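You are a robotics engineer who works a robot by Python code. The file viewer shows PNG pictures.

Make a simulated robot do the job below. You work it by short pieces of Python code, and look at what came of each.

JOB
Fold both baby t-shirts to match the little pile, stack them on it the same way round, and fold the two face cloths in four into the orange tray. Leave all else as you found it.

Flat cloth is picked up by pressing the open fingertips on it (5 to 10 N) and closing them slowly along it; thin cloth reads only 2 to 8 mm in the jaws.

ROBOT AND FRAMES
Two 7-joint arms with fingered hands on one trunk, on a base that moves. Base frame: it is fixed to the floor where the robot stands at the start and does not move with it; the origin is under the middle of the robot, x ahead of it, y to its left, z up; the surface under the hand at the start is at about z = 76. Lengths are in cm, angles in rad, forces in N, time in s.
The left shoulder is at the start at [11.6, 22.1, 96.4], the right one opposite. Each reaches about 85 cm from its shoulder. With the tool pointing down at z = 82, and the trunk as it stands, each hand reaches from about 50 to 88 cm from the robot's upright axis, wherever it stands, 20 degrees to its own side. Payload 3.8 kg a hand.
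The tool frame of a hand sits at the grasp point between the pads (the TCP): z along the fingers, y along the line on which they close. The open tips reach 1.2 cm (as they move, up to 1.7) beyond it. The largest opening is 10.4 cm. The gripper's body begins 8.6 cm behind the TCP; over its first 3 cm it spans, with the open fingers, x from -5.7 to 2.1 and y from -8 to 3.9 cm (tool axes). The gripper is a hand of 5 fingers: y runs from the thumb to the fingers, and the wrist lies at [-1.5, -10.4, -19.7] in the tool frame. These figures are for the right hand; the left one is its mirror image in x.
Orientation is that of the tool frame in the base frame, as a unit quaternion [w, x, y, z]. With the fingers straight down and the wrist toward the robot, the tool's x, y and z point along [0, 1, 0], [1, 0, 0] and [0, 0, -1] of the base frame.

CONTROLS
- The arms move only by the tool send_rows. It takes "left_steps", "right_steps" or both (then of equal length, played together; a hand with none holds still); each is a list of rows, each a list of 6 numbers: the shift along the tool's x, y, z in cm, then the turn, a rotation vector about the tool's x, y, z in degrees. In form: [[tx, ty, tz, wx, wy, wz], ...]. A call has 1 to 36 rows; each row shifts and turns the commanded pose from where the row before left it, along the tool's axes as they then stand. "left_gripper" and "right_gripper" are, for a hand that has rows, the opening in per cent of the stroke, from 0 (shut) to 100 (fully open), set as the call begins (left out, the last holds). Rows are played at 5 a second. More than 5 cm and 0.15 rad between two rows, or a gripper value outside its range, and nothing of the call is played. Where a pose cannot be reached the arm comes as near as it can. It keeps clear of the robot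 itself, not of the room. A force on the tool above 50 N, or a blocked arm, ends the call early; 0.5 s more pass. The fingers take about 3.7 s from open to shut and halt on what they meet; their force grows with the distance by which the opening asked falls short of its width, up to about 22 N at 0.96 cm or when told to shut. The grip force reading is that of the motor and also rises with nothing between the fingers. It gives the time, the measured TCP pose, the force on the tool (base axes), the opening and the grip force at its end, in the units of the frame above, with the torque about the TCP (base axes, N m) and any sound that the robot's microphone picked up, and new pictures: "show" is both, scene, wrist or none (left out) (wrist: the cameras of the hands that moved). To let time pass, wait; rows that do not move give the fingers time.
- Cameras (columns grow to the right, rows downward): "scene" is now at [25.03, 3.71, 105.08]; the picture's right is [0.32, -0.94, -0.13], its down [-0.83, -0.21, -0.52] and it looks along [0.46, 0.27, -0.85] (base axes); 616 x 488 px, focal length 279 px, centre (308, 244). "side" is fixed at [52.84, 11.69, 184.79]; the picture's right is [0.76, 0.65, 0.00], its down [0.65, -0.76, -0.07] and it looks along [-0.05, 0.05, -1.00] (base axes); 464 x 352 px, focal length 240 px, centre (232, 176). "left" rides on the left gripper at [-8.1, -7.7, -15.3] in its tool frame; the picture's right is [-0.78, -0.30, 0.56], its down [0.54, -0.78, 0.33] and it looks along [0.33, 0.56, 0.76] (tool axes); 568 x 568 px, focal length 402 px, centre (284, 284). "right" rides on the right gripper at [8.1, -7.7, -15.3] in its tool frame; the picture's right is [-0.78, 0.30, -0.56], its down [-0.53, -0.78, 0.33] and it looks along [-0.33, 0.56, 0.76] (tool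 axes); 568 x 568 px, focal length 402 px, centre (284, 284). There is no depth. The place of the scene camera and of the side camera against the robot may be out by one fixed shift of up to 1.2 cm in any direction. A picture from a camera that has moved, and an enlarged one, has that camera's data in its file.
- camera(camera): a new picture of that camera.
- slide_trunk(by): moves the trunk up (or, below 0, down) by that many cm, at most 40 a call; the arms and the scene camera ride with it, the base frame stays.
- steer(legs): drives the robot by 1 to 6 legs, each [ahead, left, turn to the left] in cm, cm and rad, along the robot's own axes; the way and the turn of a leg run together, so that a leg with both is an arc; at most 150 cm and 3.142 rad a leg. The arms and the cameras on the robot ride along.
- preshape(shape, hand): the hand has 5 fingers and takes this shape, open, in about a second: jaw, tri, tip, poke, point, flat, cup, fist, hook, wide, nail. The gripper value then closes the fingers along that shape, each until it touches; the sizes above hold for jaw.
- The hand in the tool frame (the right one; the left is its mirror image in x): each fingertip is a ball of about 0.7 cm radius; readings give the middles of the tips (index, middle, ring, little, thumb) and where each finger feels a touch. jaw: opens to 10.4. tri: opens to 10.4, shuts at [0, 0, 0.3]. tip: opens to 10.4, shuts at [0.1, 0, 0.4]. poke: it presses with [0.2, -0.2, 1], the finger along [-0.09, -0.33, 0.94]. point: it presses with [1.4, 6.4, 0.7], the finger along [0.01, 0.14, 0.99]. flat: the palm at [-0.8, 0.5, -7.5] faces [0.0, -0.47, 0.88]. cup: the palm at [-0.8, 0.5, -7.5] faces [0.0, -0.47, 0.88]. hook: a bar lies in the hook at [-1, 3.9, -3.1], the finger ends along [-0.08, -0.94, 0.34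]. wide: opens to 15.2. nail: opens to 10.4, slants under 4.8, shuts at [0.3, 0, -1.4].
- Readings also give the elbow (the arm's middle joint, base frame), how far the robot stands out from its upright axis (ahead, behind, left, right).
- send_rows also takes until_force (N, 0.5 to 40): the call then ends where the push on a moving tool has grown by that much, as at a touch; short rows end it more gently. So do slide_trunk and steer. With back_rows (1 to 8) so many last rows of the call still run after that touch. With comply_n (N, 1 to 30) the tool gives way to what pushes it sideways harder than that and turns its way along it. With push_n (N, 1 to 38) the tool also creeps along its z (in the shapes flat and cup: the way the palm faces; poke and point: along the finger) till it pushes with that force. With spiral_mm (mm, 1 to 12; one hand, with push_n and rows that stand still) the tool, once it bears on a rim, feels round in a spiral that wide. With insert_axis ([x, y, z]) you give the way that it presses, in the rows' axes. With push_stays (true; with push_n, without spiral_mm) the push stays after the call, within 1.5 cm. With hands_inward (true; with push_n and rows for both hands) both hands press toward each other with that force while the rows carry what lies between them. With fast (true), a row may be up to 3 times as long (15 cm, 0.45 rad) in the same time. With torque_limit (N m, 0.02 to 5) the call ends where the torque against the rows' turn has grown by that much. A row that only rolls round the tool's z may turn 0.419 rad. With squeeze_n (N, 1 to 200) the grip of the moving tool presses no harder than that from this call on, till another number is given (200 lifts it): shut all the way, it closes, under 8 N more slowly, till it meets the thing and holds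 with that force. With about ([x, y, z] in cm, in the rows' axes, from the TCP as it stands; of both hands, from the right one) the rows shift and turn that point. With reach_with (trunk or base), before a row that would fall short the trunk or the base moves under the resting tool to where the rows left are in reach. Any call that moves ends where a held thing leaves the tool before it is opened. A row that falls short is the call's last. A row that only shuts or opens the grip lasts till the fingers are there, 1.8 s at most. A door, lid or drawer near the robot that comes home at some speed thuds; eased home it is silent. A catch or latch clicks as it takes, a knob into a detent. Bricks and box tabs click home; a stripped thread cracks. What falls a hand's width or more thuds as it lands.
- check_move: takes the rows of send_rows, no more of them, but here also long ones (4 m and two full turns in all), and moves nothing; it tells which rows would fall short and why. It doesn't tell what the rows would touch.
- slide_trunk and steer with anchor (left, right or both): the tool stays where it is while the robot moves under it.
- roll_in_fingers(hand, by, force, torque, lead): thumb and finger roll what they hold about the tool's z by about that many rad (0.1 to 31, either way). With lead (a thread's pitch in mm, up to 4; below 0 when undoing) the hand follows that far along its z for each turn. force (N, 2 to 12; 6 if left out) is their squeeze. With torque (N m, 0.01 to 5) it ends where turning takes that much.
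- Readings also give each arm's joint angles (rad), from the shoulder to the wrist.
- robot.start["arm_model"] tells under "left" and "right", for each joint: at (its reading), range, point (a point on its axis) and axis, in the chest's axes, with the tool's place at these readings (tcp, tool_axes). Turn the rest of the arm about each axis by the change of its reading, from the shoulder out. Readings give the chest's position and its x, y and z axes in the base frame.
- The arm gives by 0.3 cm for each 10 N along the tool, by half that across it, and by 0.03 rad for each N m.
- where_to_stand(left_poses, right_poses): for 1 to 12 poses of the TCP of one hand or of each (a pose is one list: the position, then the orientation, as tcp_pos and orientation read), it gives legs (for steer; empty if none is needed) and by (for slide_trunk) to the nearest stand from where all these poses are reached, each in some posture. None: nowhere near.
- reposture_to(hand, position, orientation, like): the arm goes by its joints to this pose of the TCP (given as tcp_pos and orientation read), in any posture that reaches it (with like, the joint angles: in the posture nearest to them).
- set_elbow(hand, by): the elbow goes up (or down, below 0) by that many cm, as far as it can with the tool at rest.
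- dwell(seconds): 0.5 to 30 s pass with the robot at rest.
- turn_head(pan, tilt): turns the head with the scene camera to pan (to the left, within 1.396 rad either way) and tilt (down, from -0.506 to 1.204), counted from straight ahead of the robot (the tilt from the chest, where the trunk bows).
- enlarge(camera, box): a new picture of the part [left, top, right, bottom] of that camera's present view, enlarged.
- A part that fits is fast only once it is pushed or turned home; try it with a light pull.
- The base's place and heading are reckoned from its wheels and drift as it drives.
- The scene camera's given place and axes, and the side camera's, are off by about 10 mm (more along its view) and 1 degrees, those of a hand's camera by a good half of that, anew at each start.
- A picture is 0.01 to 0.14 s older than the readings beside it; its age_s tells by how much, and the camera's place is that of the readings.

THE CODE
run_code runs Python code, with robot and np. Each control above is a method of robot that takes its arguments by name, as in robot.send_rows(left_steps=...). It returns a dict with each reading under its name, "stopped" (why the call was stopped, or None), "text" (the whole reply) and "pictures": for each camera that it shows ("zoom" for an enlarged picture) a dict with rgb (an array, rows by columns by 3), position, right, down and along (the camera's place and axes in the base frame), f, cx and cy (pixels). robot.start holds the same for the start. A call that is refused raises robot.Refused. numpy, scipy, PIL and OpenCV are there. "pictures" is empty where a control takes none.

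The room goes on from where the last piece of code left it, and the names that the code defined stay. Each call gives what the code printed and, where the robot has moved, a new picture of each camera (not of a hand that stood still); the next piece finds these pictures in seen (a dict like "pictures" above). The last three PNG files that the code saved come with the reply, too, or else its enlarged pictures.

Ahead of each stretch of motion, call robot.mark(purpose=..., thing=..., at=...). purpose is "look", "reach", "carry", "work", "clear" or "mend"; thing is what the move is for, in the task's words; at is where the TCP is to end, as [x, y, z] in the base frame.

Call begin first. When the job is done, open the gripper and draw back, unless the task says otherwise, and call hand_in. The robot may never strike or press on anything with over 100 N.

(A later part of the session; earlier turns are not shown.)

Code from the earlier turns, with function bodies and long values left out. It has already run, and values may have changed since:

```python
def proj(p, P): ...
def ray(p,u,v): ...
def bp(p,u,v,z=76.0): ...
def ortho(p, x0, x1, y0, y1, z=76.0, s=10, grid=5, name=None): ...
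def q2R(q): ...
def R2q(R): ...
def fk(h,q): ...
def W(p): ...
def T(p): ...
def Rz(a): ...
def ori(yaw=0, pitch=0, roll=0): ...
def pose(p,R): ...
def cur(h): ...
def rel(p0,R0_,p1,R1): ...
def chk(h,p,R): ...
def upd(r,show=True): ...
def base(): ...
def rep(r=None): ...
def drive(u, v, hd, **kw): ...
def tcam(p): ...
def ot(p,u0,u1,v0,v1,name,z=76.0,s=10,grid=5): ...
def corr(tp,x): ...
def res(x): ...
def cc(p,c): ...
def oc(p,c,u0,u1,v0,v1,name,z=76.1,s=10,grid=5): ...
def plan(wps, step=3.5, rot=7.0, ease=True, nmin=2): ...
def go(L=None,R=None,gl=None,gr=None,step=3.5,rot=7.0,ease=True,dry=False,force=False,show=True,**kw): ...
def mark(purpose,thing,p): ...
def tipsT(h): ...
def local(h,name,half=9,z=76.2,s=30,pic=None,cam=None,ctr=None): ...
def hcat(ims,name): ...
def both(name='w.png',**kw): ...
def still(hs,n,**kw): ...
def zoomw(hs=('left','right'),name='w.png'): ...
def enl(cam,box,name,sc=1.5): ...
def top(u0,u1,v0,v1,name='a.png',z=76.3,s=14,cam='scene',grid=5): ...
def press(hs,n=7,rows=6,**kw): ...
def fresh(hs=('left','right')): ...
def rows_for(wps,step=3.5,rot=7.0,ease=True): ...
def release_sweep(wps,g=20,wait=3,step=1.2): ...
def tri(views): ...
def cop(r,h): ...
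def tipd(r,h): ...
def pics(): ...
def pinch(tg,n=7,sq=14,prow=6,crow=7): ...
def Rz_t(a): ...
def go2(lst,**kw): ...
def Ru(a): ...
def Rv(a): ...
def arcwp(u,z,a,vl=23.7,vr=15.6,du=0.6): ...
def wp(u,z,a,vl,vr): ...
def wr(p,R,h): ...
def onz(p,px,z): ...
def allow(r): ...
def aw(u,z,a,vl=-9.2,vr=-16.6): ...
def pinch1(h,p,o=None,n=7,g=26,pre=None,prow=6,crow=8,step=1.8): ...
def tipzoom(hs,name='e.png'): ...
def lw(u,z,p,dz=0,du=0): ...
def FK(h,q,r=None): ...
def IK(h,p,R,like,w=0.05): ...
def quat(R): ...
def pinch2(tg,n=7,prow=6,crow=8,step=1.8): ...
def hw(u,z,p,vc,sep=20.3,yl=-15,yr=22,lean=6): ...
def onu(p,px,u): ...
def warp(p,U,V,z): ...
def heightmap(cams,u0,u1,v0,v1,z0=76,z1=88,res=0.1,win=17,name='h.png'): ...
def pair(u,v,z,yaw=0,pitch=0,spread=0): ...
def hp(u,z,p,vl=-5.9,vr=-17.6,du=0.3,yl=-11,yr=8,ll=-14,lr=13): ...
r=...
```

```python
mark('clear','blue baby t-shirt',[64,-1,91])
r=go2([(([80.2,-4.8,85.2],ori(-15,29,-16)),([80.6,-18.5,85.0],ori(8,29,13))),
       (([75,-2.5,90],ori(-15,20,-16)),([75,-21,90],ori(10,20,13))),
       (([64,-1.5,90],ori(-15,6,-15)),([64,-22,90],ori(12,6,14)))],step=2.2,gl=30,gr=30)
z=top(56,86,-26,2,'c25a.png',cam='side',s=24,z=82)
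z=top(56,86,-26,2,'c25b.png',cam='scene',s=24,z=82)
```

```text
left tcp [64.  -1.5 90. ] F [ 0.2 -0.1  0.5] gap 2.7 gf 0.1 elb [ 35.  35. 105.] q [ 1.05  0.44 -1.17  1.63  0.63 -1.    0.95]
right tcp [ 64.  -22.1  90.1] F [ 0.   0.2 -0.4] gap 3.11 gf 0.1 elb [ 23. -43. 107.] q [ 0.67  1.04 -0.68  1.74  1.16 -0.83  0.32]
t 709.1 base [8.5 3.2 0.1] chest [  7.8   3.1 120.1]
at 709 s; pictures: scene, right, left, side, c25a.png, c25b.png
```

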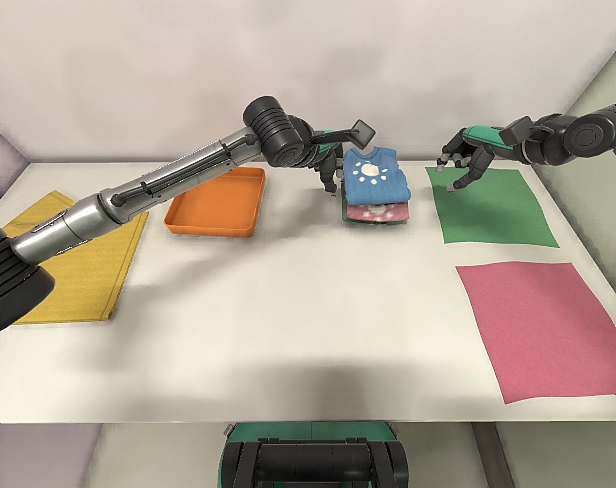

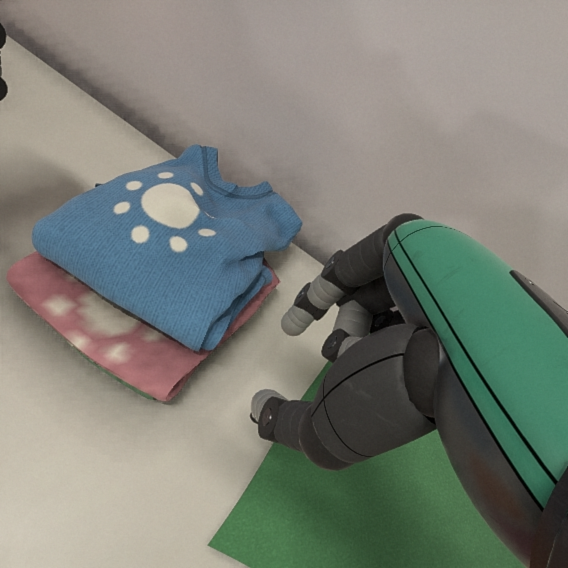

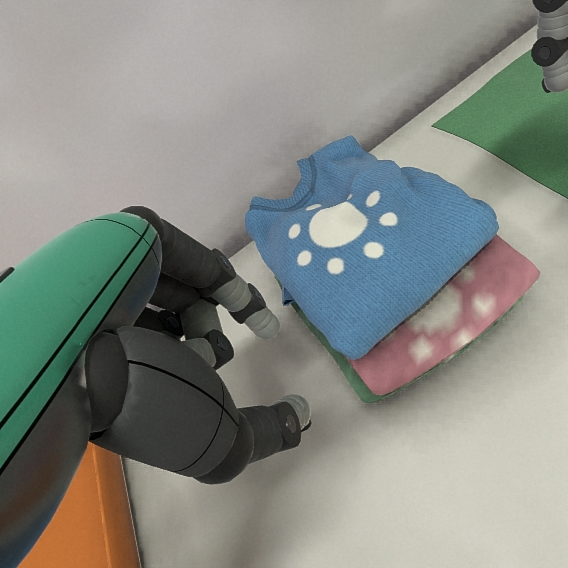

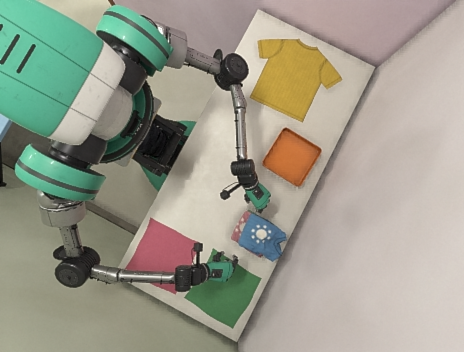

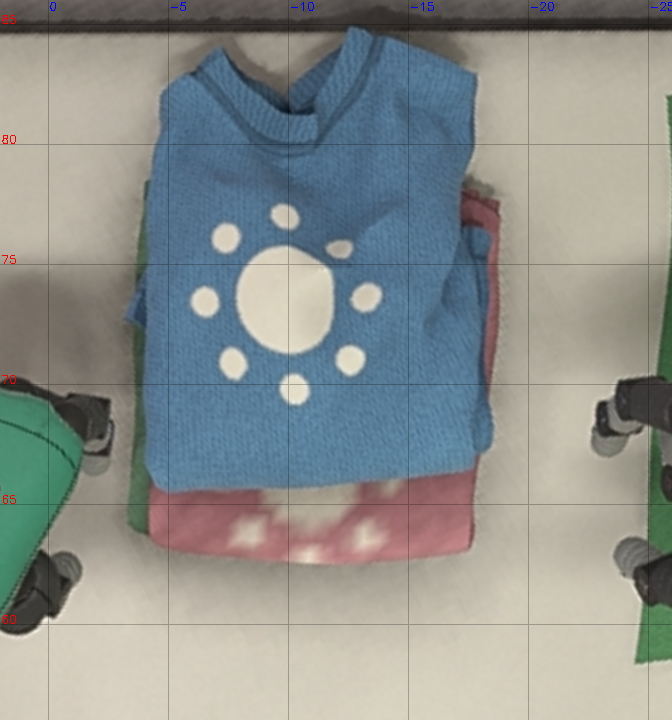

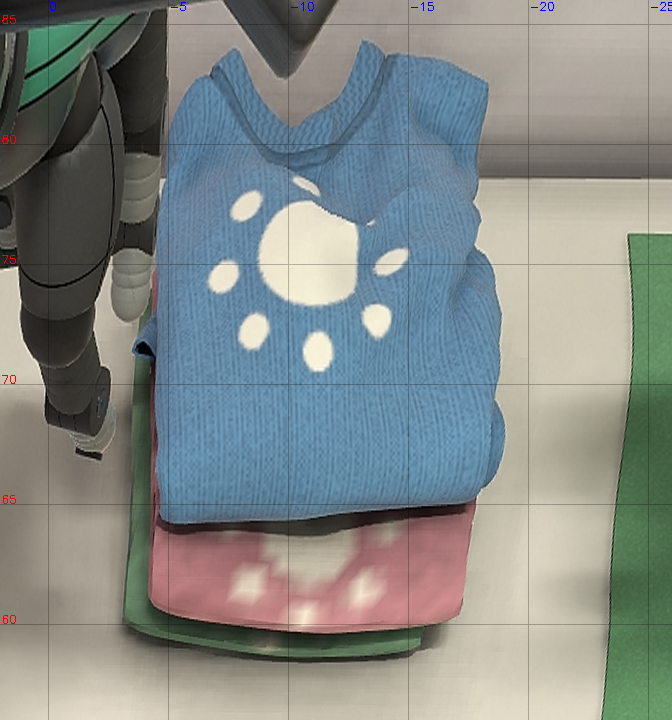

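```python
mark('mend','blue baby t-shirt: square it on the pile',[65.5,-6.6,83])
r=go2([(([68.5,-5.0,87.5],ori(-15,4,-14)),([68.5,-17.5,87.5],ori(12,4,13))),
       (([69.5,-6.0,84.2],ori(-15,4,-14)),([69.5,-16.0,84.2],ori(12,4,13)))],step=1.8,gl=10,gr=10,show=False)
r=press(['left','right'],2.5,6)
for h in ('left','right'): print(h,cur(h)[0].round(1),r[h+'_ft_force'])
z=top(56,86,-26,2,'c26a.png',cam='side',s=24,z=82)
```

```text
left [69.6 -6.1 83.7] [0.0, -0.4, 0.6]
right [ 69.4 -15.7  83.4] [0.1, 0.2, -0.2]
at 713 s; pictures: scene, right, left, side, c26a.png
```

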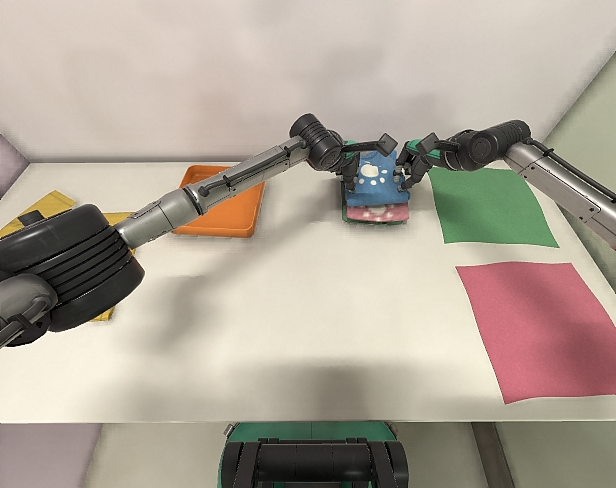

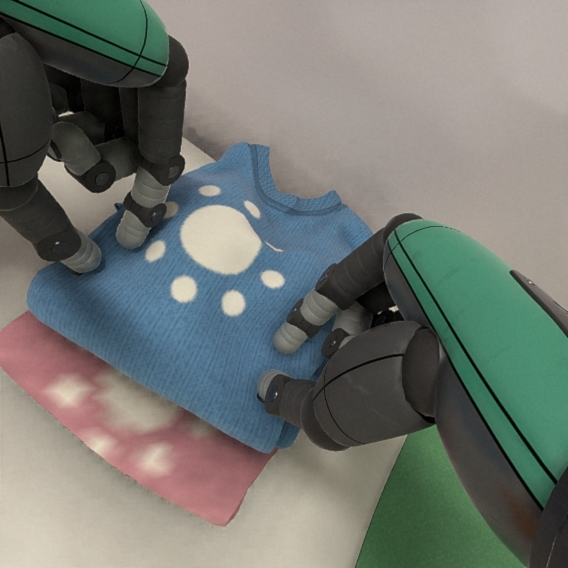

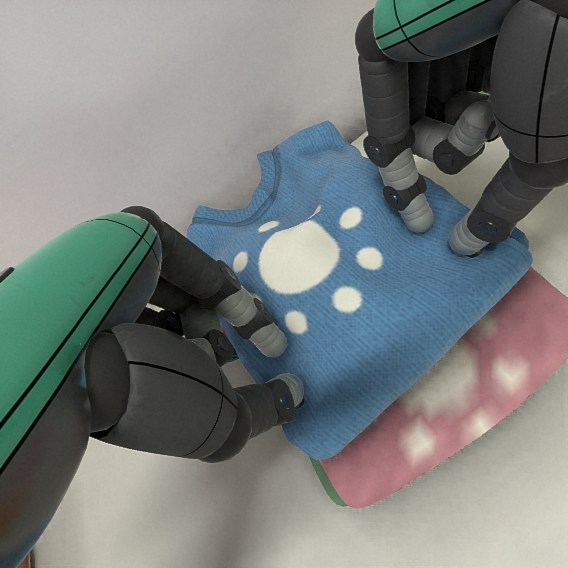

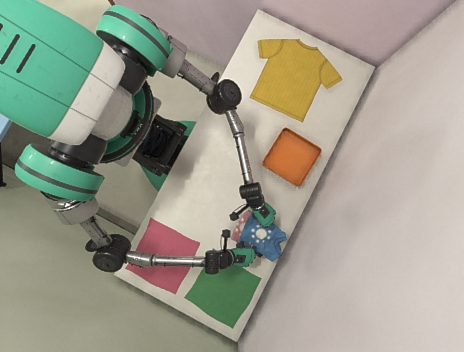

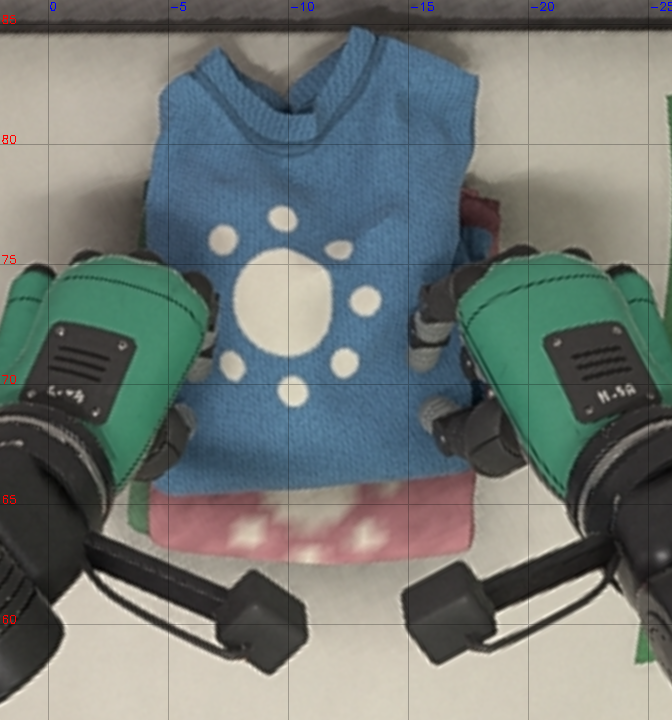

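```python
r=press(['left','right'],3.5,8)
for h in ('left','right'): print(h,cur(h)[0].round(1),r[h+'_ft_force'])
if min(r[h+'_ft_force'][2] for h in ('left','right'))<2:
    r=press(['left','right'],3.5,5)
    for h in ('left','right'): print(h,cur(h)[0].round(1),r[h+'_ft_force'])
pl,_=cur('left'); pr,_=cur('right')
r=go(L=[(pl+[-3.6,-0.4,0],None)],R=[(pr+[-4.0,-0.4,0],None)],step=0.6,push_n=3)
z=top(56,86,-26,2,'c27a.png',cam='side',s=24,z=82)
z=top(56,86,-26,2,'c27b.png',cam='scene',s=24,z=82)
```

```text
left [69.6 -6.4 82.8] [0.1, 0.1, 1.4]
right [ 69.5 -15.5  82.3] [-0.1, 0.3, 0.3]
left [69.5 -6.4 82.6] [-0.3, -0.2, 1.8]
right [ 69.5 -15.4  81.9] [-0.1, -0.2, 2.7]
left tcp [65.9 -6.8 82.3] F [ 0.2 -0.   1. ] gap 1.28 gf 6.5 elb [ 36.  28. 103.] q [ 1.01  0.18 -1.22  1.26  0.53 -0.88  0.92]
right tcp [ 65.6 -15.7  81.7] F [1.1 0.2 2.5] gap 0.74 gf 1.4 elb [ 26. -38. 103.] q [ 0.69  0.8  -0.81  1.57  0.9  -0.78  0.42]
t 718.6 base [8.5 3.2 0.1] chest [  7.8   3.1 120.1]
at 719 s; pictures: scene, right, left, side, c27a.png, c27b.png
```

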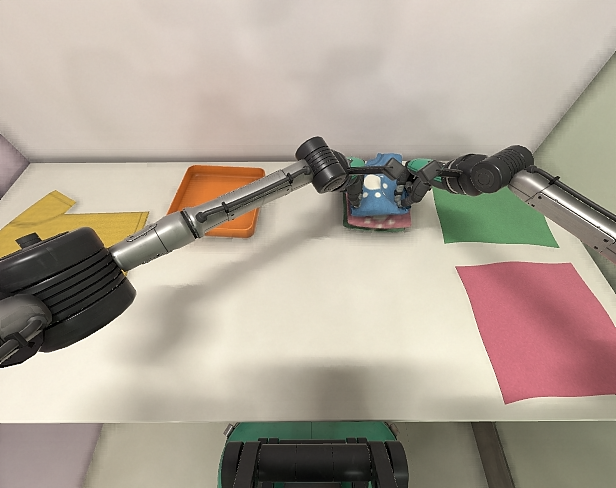

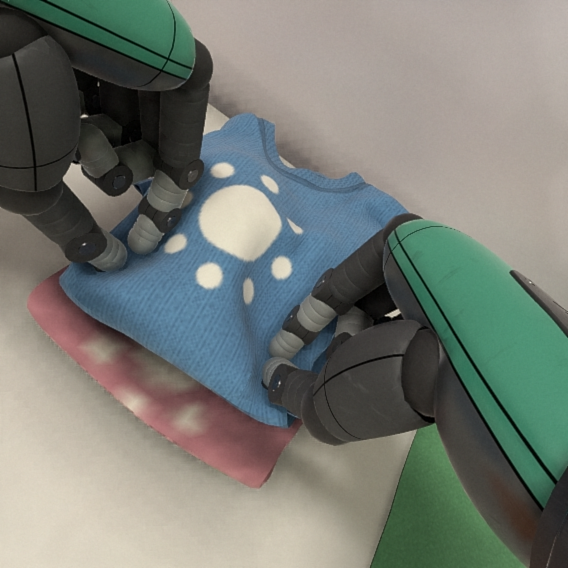

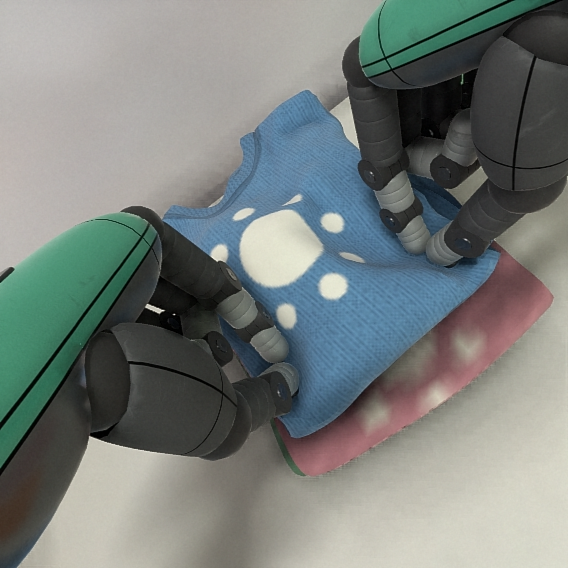

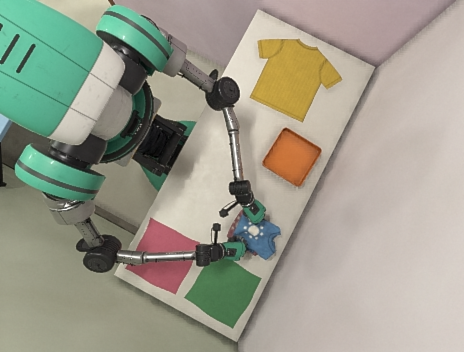

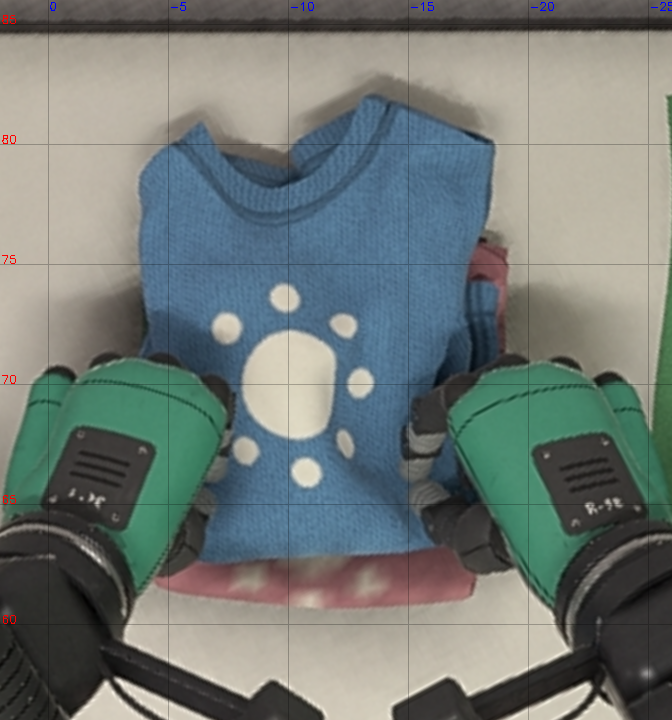

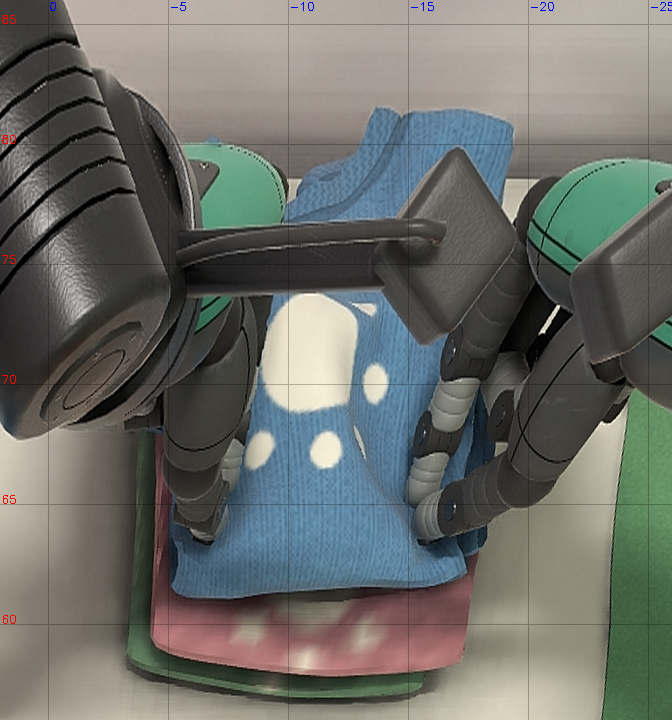

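```python
pl,_=cur('left'); pr,_=cur('right')
r=go(L=[(pl+[0,0,0.1],None),(pl+[-2.2,-0.2,0.1],None)],R=[(pr+[0,0,0.55],None),(pr+[-2.6,-0.2,0.55],None)],step=0.5)
z=top(54,86,-26,2,'c28a.png',cam='side',s=24,z=82)
z=top(54,86,-26,2,'c28b.png',cam='scene',s=24,z=82)
```

```text
left tcp [63.7 -7.  82.4] F [ 0.7 -0.3  1. ] gap 0.77 gf 0.4 elb [ 35.  29. 102.] q [ 0.97  0.22 -1.22  1.37  0.48 -0.93  0.98]
right tcp [ 63.  -16.   82.1] F [ 0.3  0.4 -0.4] gap 0.61 gf 0.5 elb [ 24. -40. 103.] q [ 0.62  0.87 -0.79  1.69  0.89 -0.78  0.47]
t 721.1 base [8.5 3.2 0.1] chest [  7.8   3.1 120.1]
at 721 s; pictures: scene, right, left, side, c28a.png, c28b.png
```

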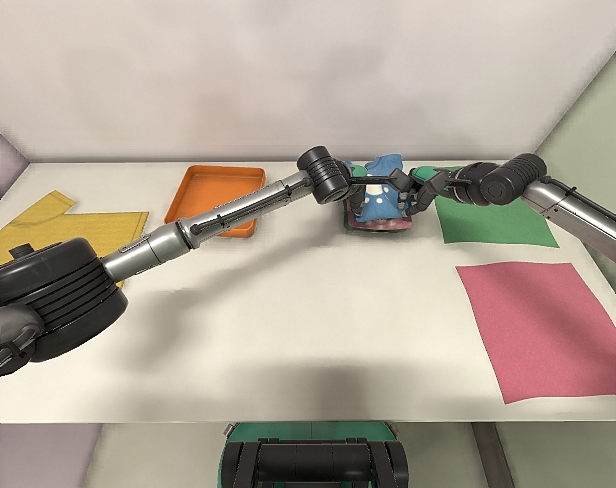

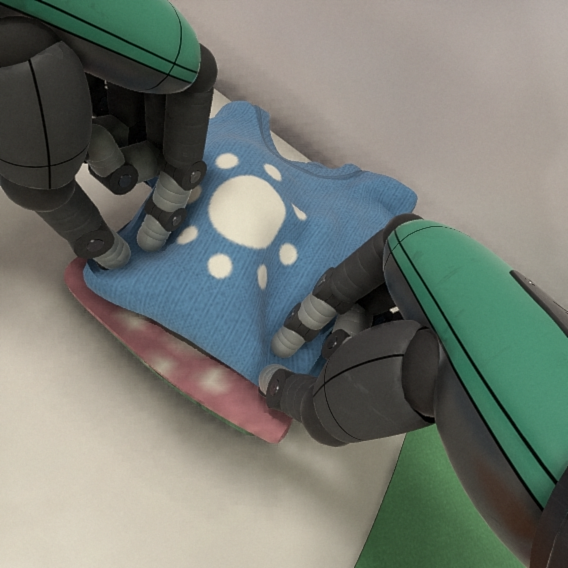

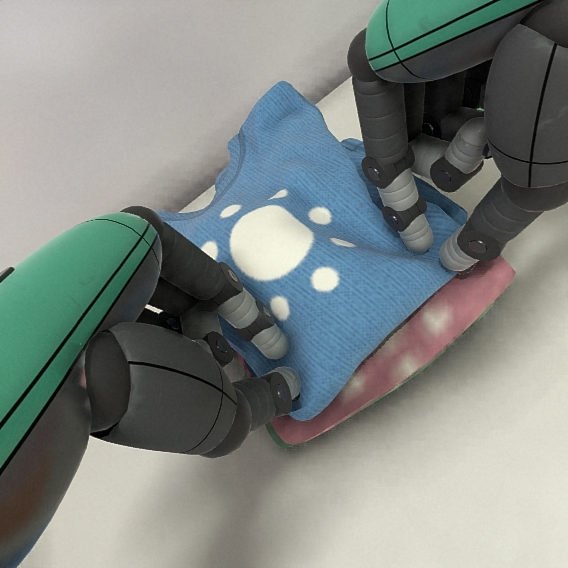

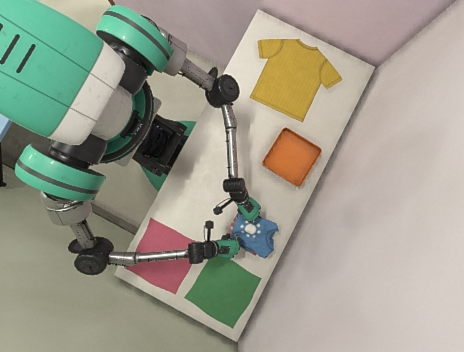

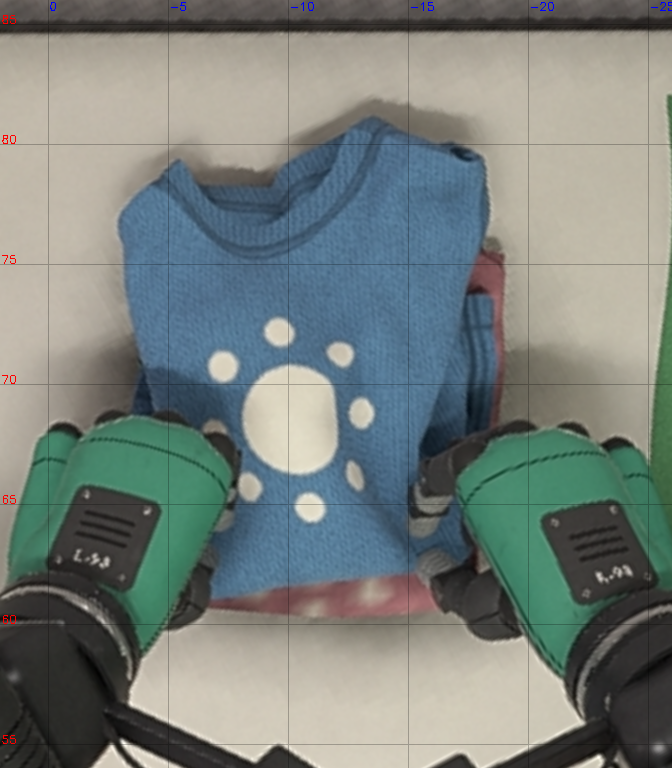

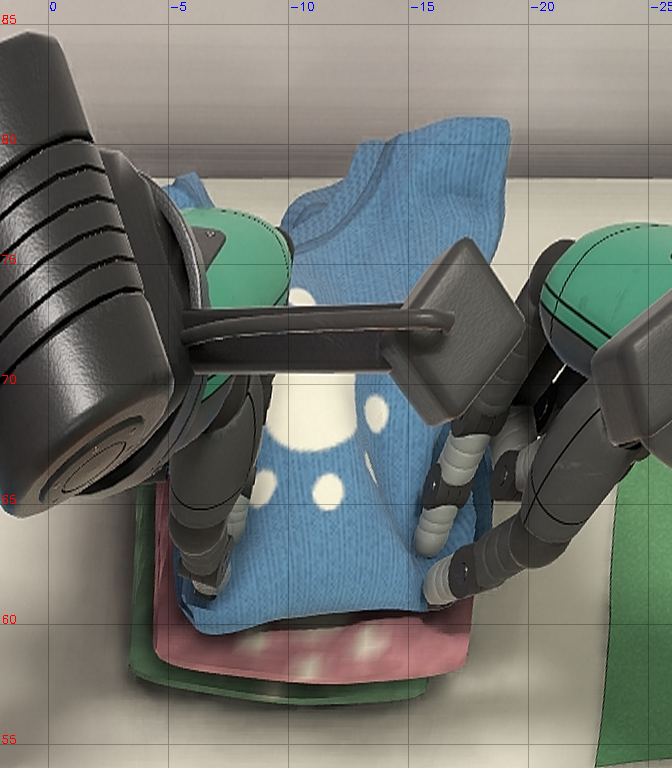

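```python
mark('clear','blue baby t-shirt',[60,4,90])
pl,_=cur('left'); pr,_=cur('right')
r=go2([((pl+[0,0.5,2.2],None),(pr+[0,-0.5,2.2],None)),(([61,3,89],ori(-18,2,-12)),([65,-21,87.5],ori(10,2,14)))],step=1.8,gl=30,gr=28)
z=top(54,86,-26,2,'c29a.png',cam='side',s=24,z=82)
z=top(54,86,-26,2,'c29b.png',cam='scene',s=24,z=82)
```

```text
left tcp [60.9  2.9 89. ] F [ 0.2 -0.2  0.6] gap 3.31 gf 0.1 elb [ 33.  38. 105.] q [ 1.    0.56 -1.13  1.76  0.7  -1.08  0.85]
right tcp [ 65.  -21.   87.4] F [-0.1  0.6 -0.3] gap 2.93 gf 0.1 elb [ 25. -41. 106.] q [ 0.72  0.94 -0.72  1.65  1.07 -0.9   0.38]
t 723.4 base [8.5 3.2 0.1] chest [  7.8   3.1 120.1]
at 723 s; pictures: scene, right, left, side, c29a.png, c29b.png
```

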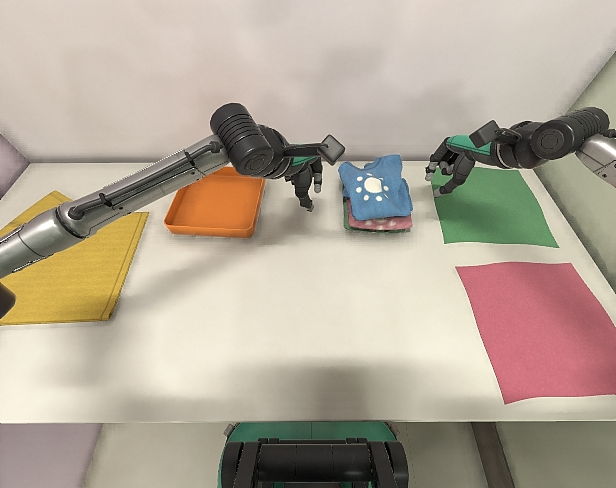

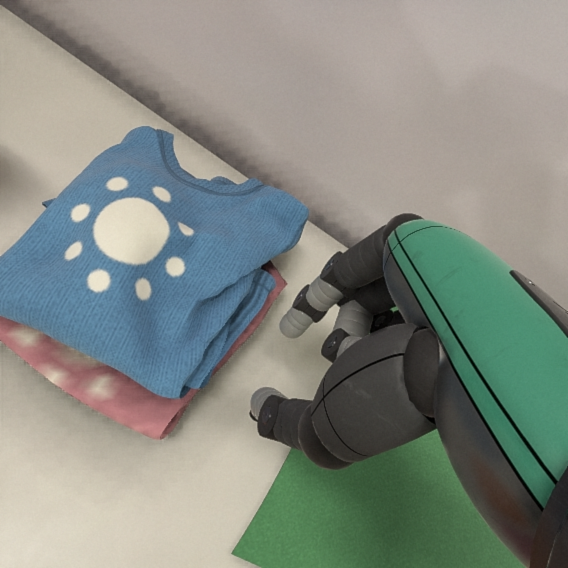

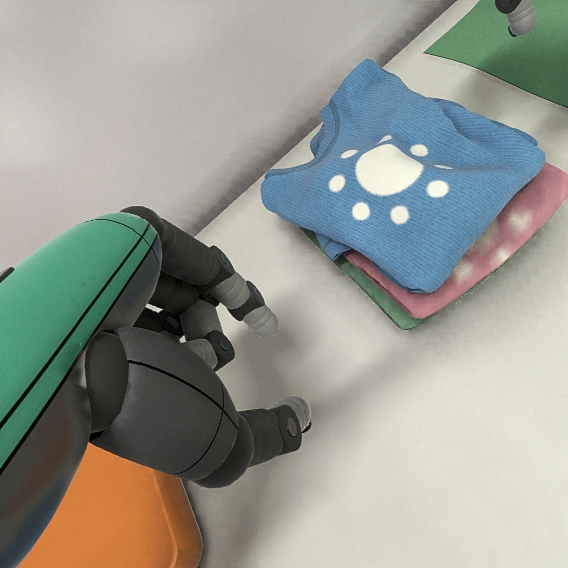

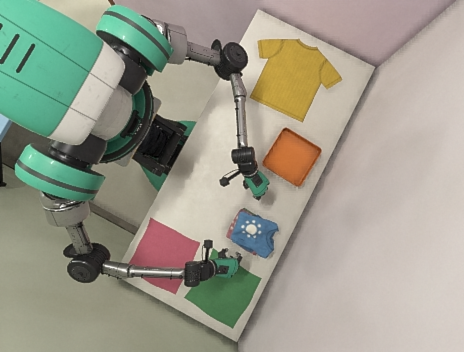

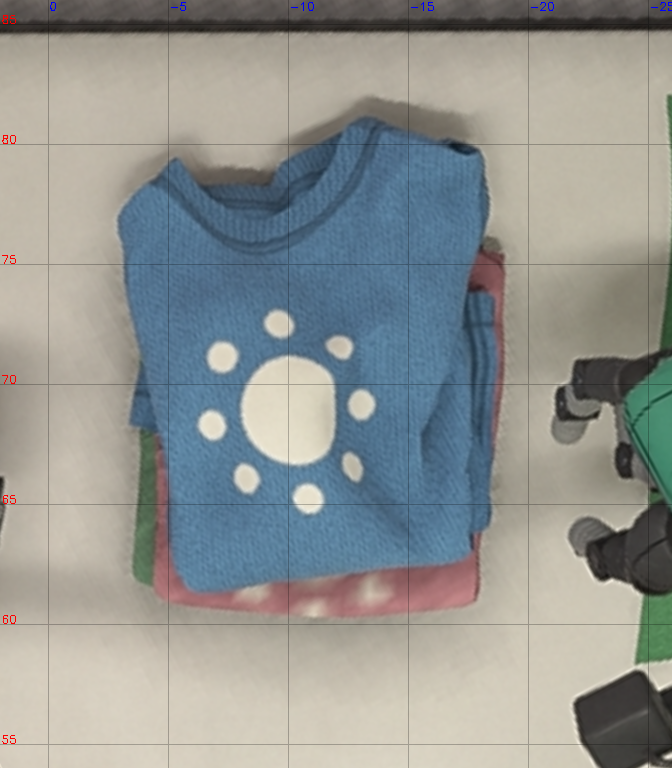

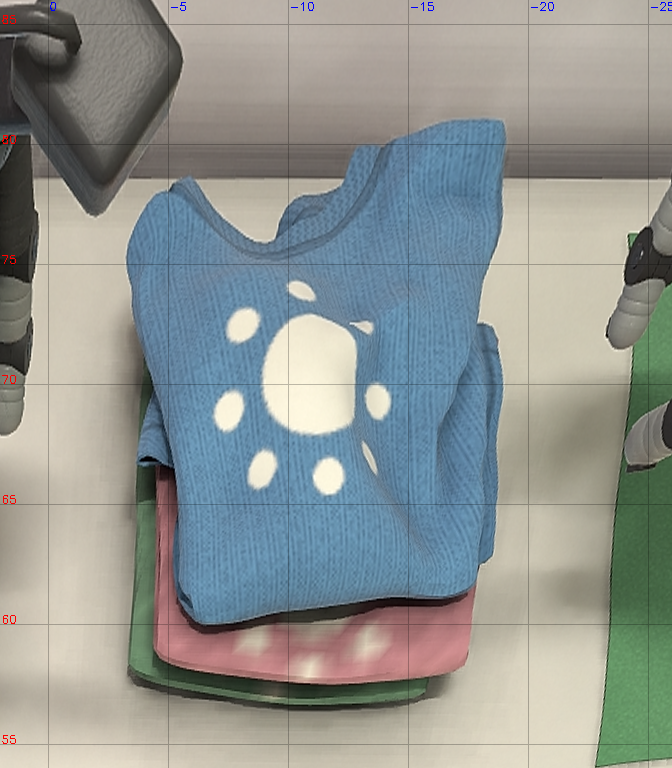

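```python
mark('mend','blue baby t-shirt: square it on the pile',[63.3,-15.9,82.6])
r=pinch1('right',[65.6,-15.7,82.8],ori(8,0,8),n=5,g=24,pre=[([65.4,-17.5,86],ori(9,0,10))],prow=6,crow=7)
p,_=cur('right')
r=go(R=[(p+[-0.1,0,1.0],None),(p+[-2.2,-0.5,1.1],None)],step=0.6)
print(tipd(r,'right'))
z=top(54,86,-26,2,'c30a.png',cam='side',s=24,z=82)
z=top(54,86,-26,2,'c30b.png',cam='scene',s=24,z=82)
```

```text
right pressed [ 65.6 -15.5  81.8] [0.1, 2.2, 4.2] 2.38 ['right : [2.269, -1.745]']
right shut d [1.41 6.21] gap 0.0 gf 21.4 [ 65.6 -15.5  81.8] 729.6
left tcp [61.   2.9 89. ] F [ 0.3 -0.5  0.5] gap 3.31 gf 0.0 elb [ 33.  38. 105.] q [ 1.    0.56 -1.13  1.75  0.7  -1.08  0.85]
right tcp [ 63.4 -15.9  82.6] F [ 0.7  0.  -0.1] gap 0.0 gf 21.6 elb [ 26. -39. 103.] q [ 0.69  0.82 -0.81  1.7   0.74 -0.96  0.6 ]
t 731.6 base [8.5 3.2 0.1] chest [  7.8   3.1 120.1]
[1.41 6.24]
at 732 s; pictures: scene, right, side, c30a.png, c30b.png
```

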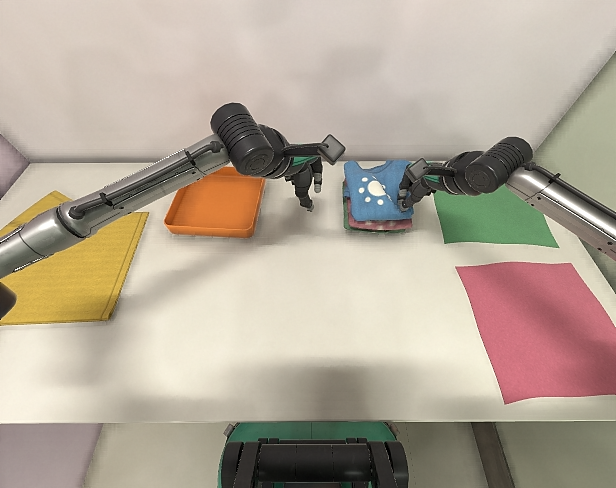

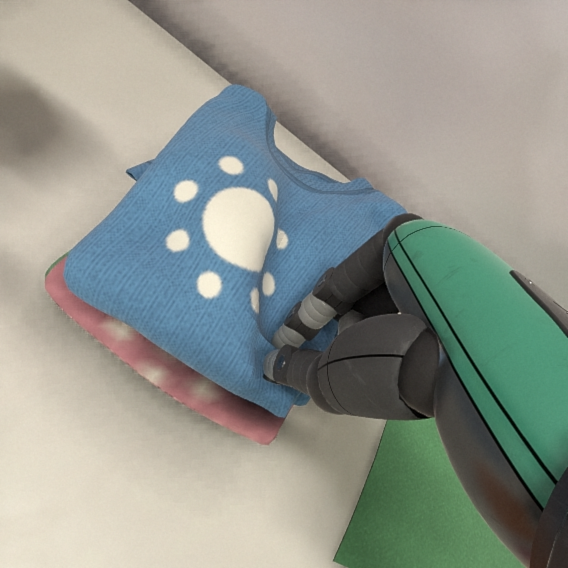

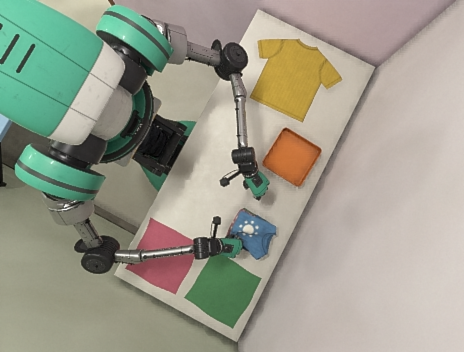

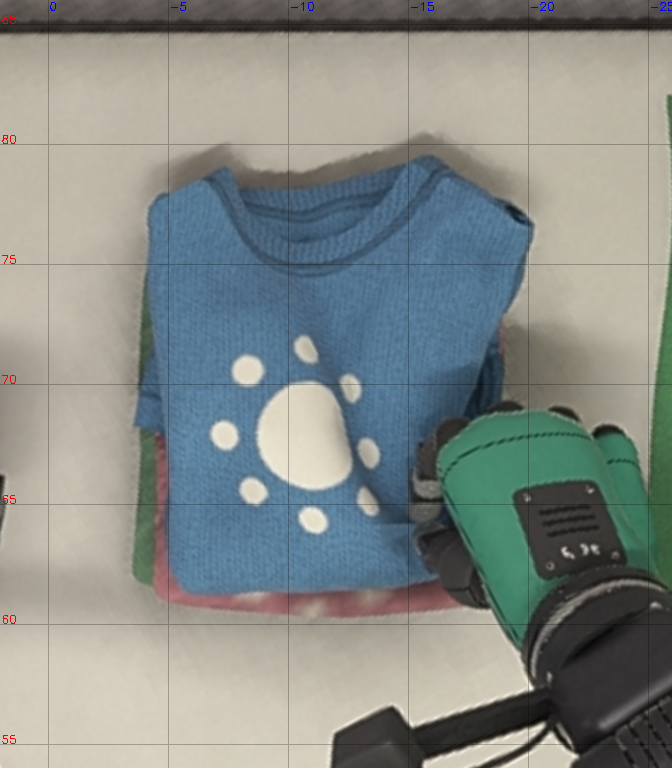

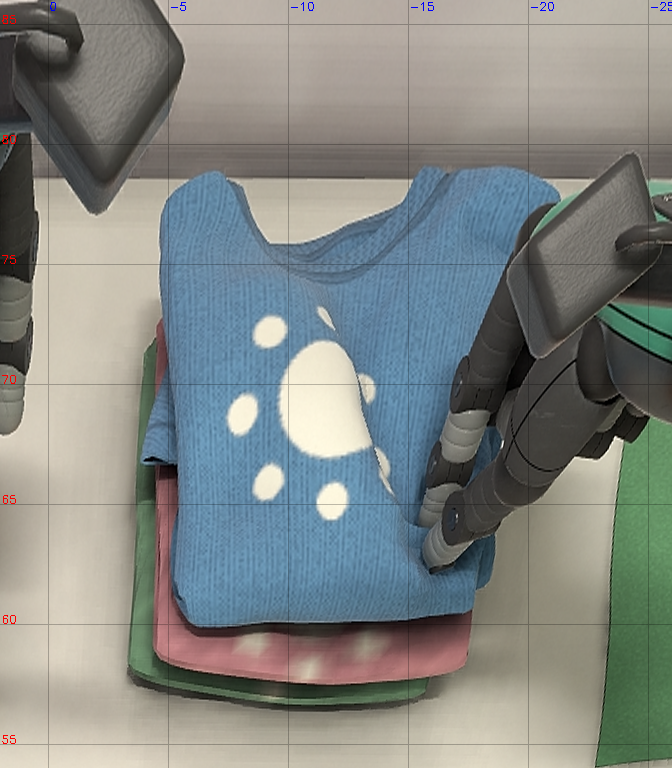

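```python
mark('clear','blue baby t-shirt',[62,-8,92])
p,_=cur('right')
r=release_sweep({'right':[(p+[-0.4,0,0.6],None),([62.5,-15,88],ori(8,2,12)),([62,-6,92],ori(8,4,22))],
                 'left':[([61,4,89.3],None),([62,12,91],ori(-16,4,-6)),([64,26,92],ori(-14,4,2))]},g=24,wait=3,step=3)
mark('reach','yellow baby t-shirt',[64,47,92])
r=drive(8.4,24,0)
z=top(54,86,-26,2,'c31a.png',cam='side',s=24,z=82)
z=top(24,86,30,88,'c31b.png',cam='side',s=15,z=76.4)
```

```text
left tcp [64.1 26.  91.9] F [ 0.4 -0.2  0.7] gap 2.48 gf 0.0 elb [ 26.  49. 110.] q [ 0.99  1.03 -1.02  1.84  0.87 -1.    0.55]
right tcp [61.9 -6.1 92.1] F [-0.2  0.1 -0.3] gap 2.56 gf 0.0 elb [ 27. -37. 103.] q [ 0.72  0.74 -0.74  1.88  0.8  -1.04  0.78]
t 736.2 base [8.5 3.2 0.1] chest [  7.8   3.2 120.1]
left tcp [64.1 46.9 92. ] F [-0.1 -0.1  0.1] gap 2.48 gf 0.1 elb [ 26.  70. 110.] q [ 0.99  1.03 -1.02  1.84  0.87 -1.    0.55]
right tcp [61.9 14.8 92. ] F [-0.1  0.6 -0.3] gap 2.56 gf 0.2 elb [ 27. -16. 102.] q [ 0.72  0.74 -0.74  1.88  0.8  -1.04  0.78]
t 738.5 base [ 7.8 24.  -0.3] chest [  7.8  24.2 120.1]
at 738 s; pictures: scene, right, left, side, c31a.png, c31b.png
```

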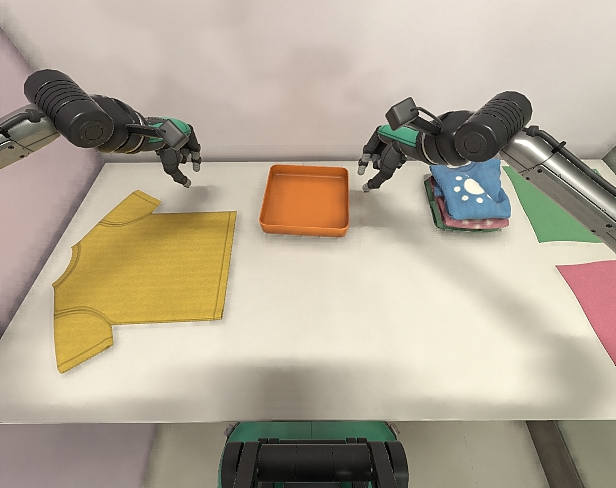

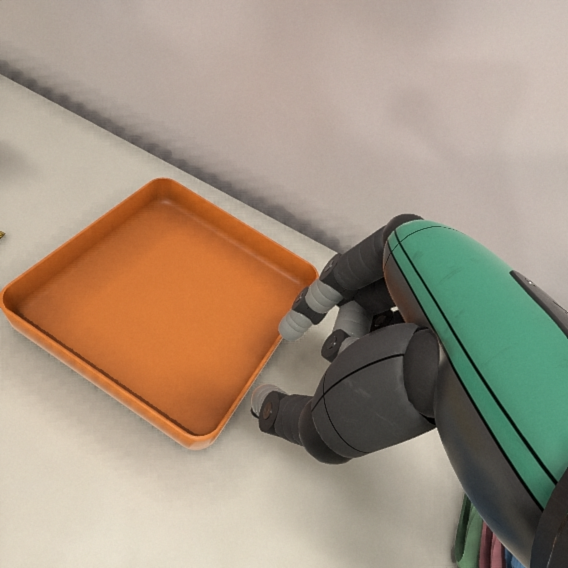

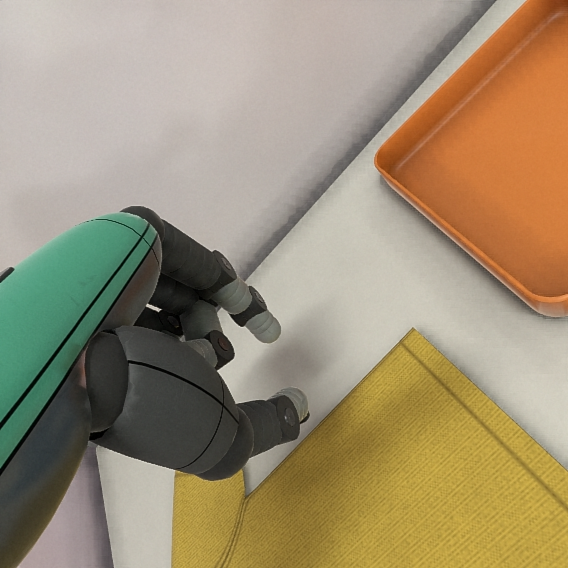

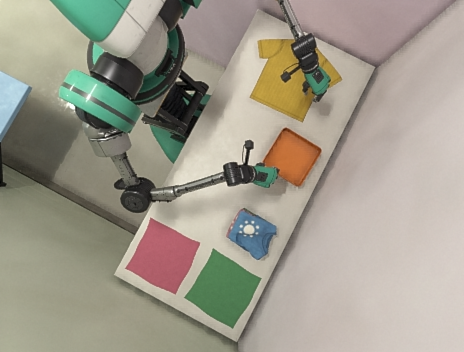

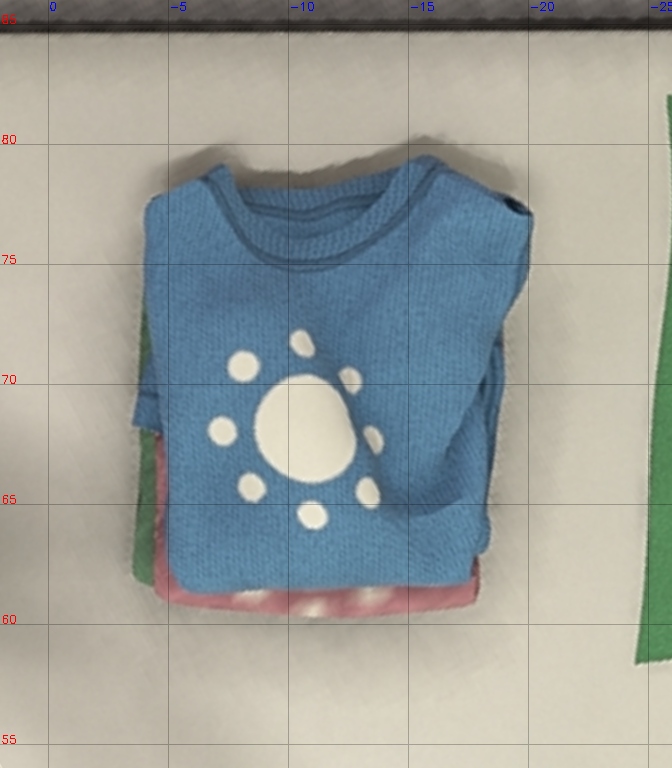

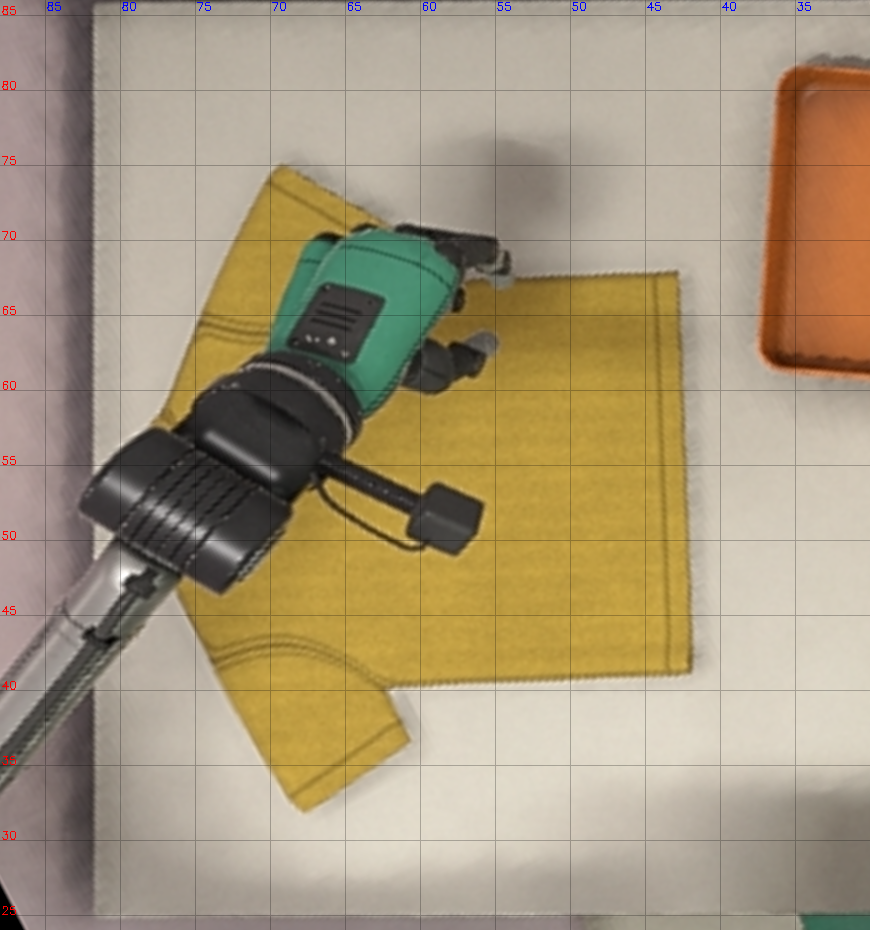

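```python
mark('reach','yellow baby t-shirt: far cuff and far hem corner',[71.1,67.6,78])
path=[(([69,61,86.5],ori(-18,4,6)),([63.5,34,89],ori(3,4,28))),
      (([71.0,67.4,81],ori(-22,3,8)),([64.8,43.5,81.5],ori(0,3,30))),
      (([71.1,67.6,78.6],ori(-22,3,8)),([65.0,44.0,78.3],ori(0,3,30)))]
r=go2(path,step=3,gl=28,gr=28)
if r:
    print(allow(r))
    fresh()
    a=local('left','c32a.png',half=8,z=76.4,s=30); b=local('right','c32b.png',half=8,z=76.4,s=30); hcat([a,b],'c32.png')
```

```text
left tcp [71.  67.4 78.6] F [-0.2 -0.3  0.4] gap 2.93 gf 0.0 elb [ 29.  67. 107.] q [ 0.93  0.86 -0.95  0.92  1.46 -0.64 -0.62]
right tcp [65.  43.9 78.3] F [-0.1  0.4 -0.1] gap 2.86 gf 0.0 elb [ 34.   7. 102.] q [ 0.95 -0.09 -1.27  0.93  0.28 -0.66  1.43]
t 741.7 base [ 7.8 23.9 -0.3] chest [  7.8  24.  120.1]
['left : [0.349, 0.0]', 'right : [0.698, -0.524]']
at 742 s; pictures: scene, right, left, side, c32a.png, c32b.png, c32.png
```

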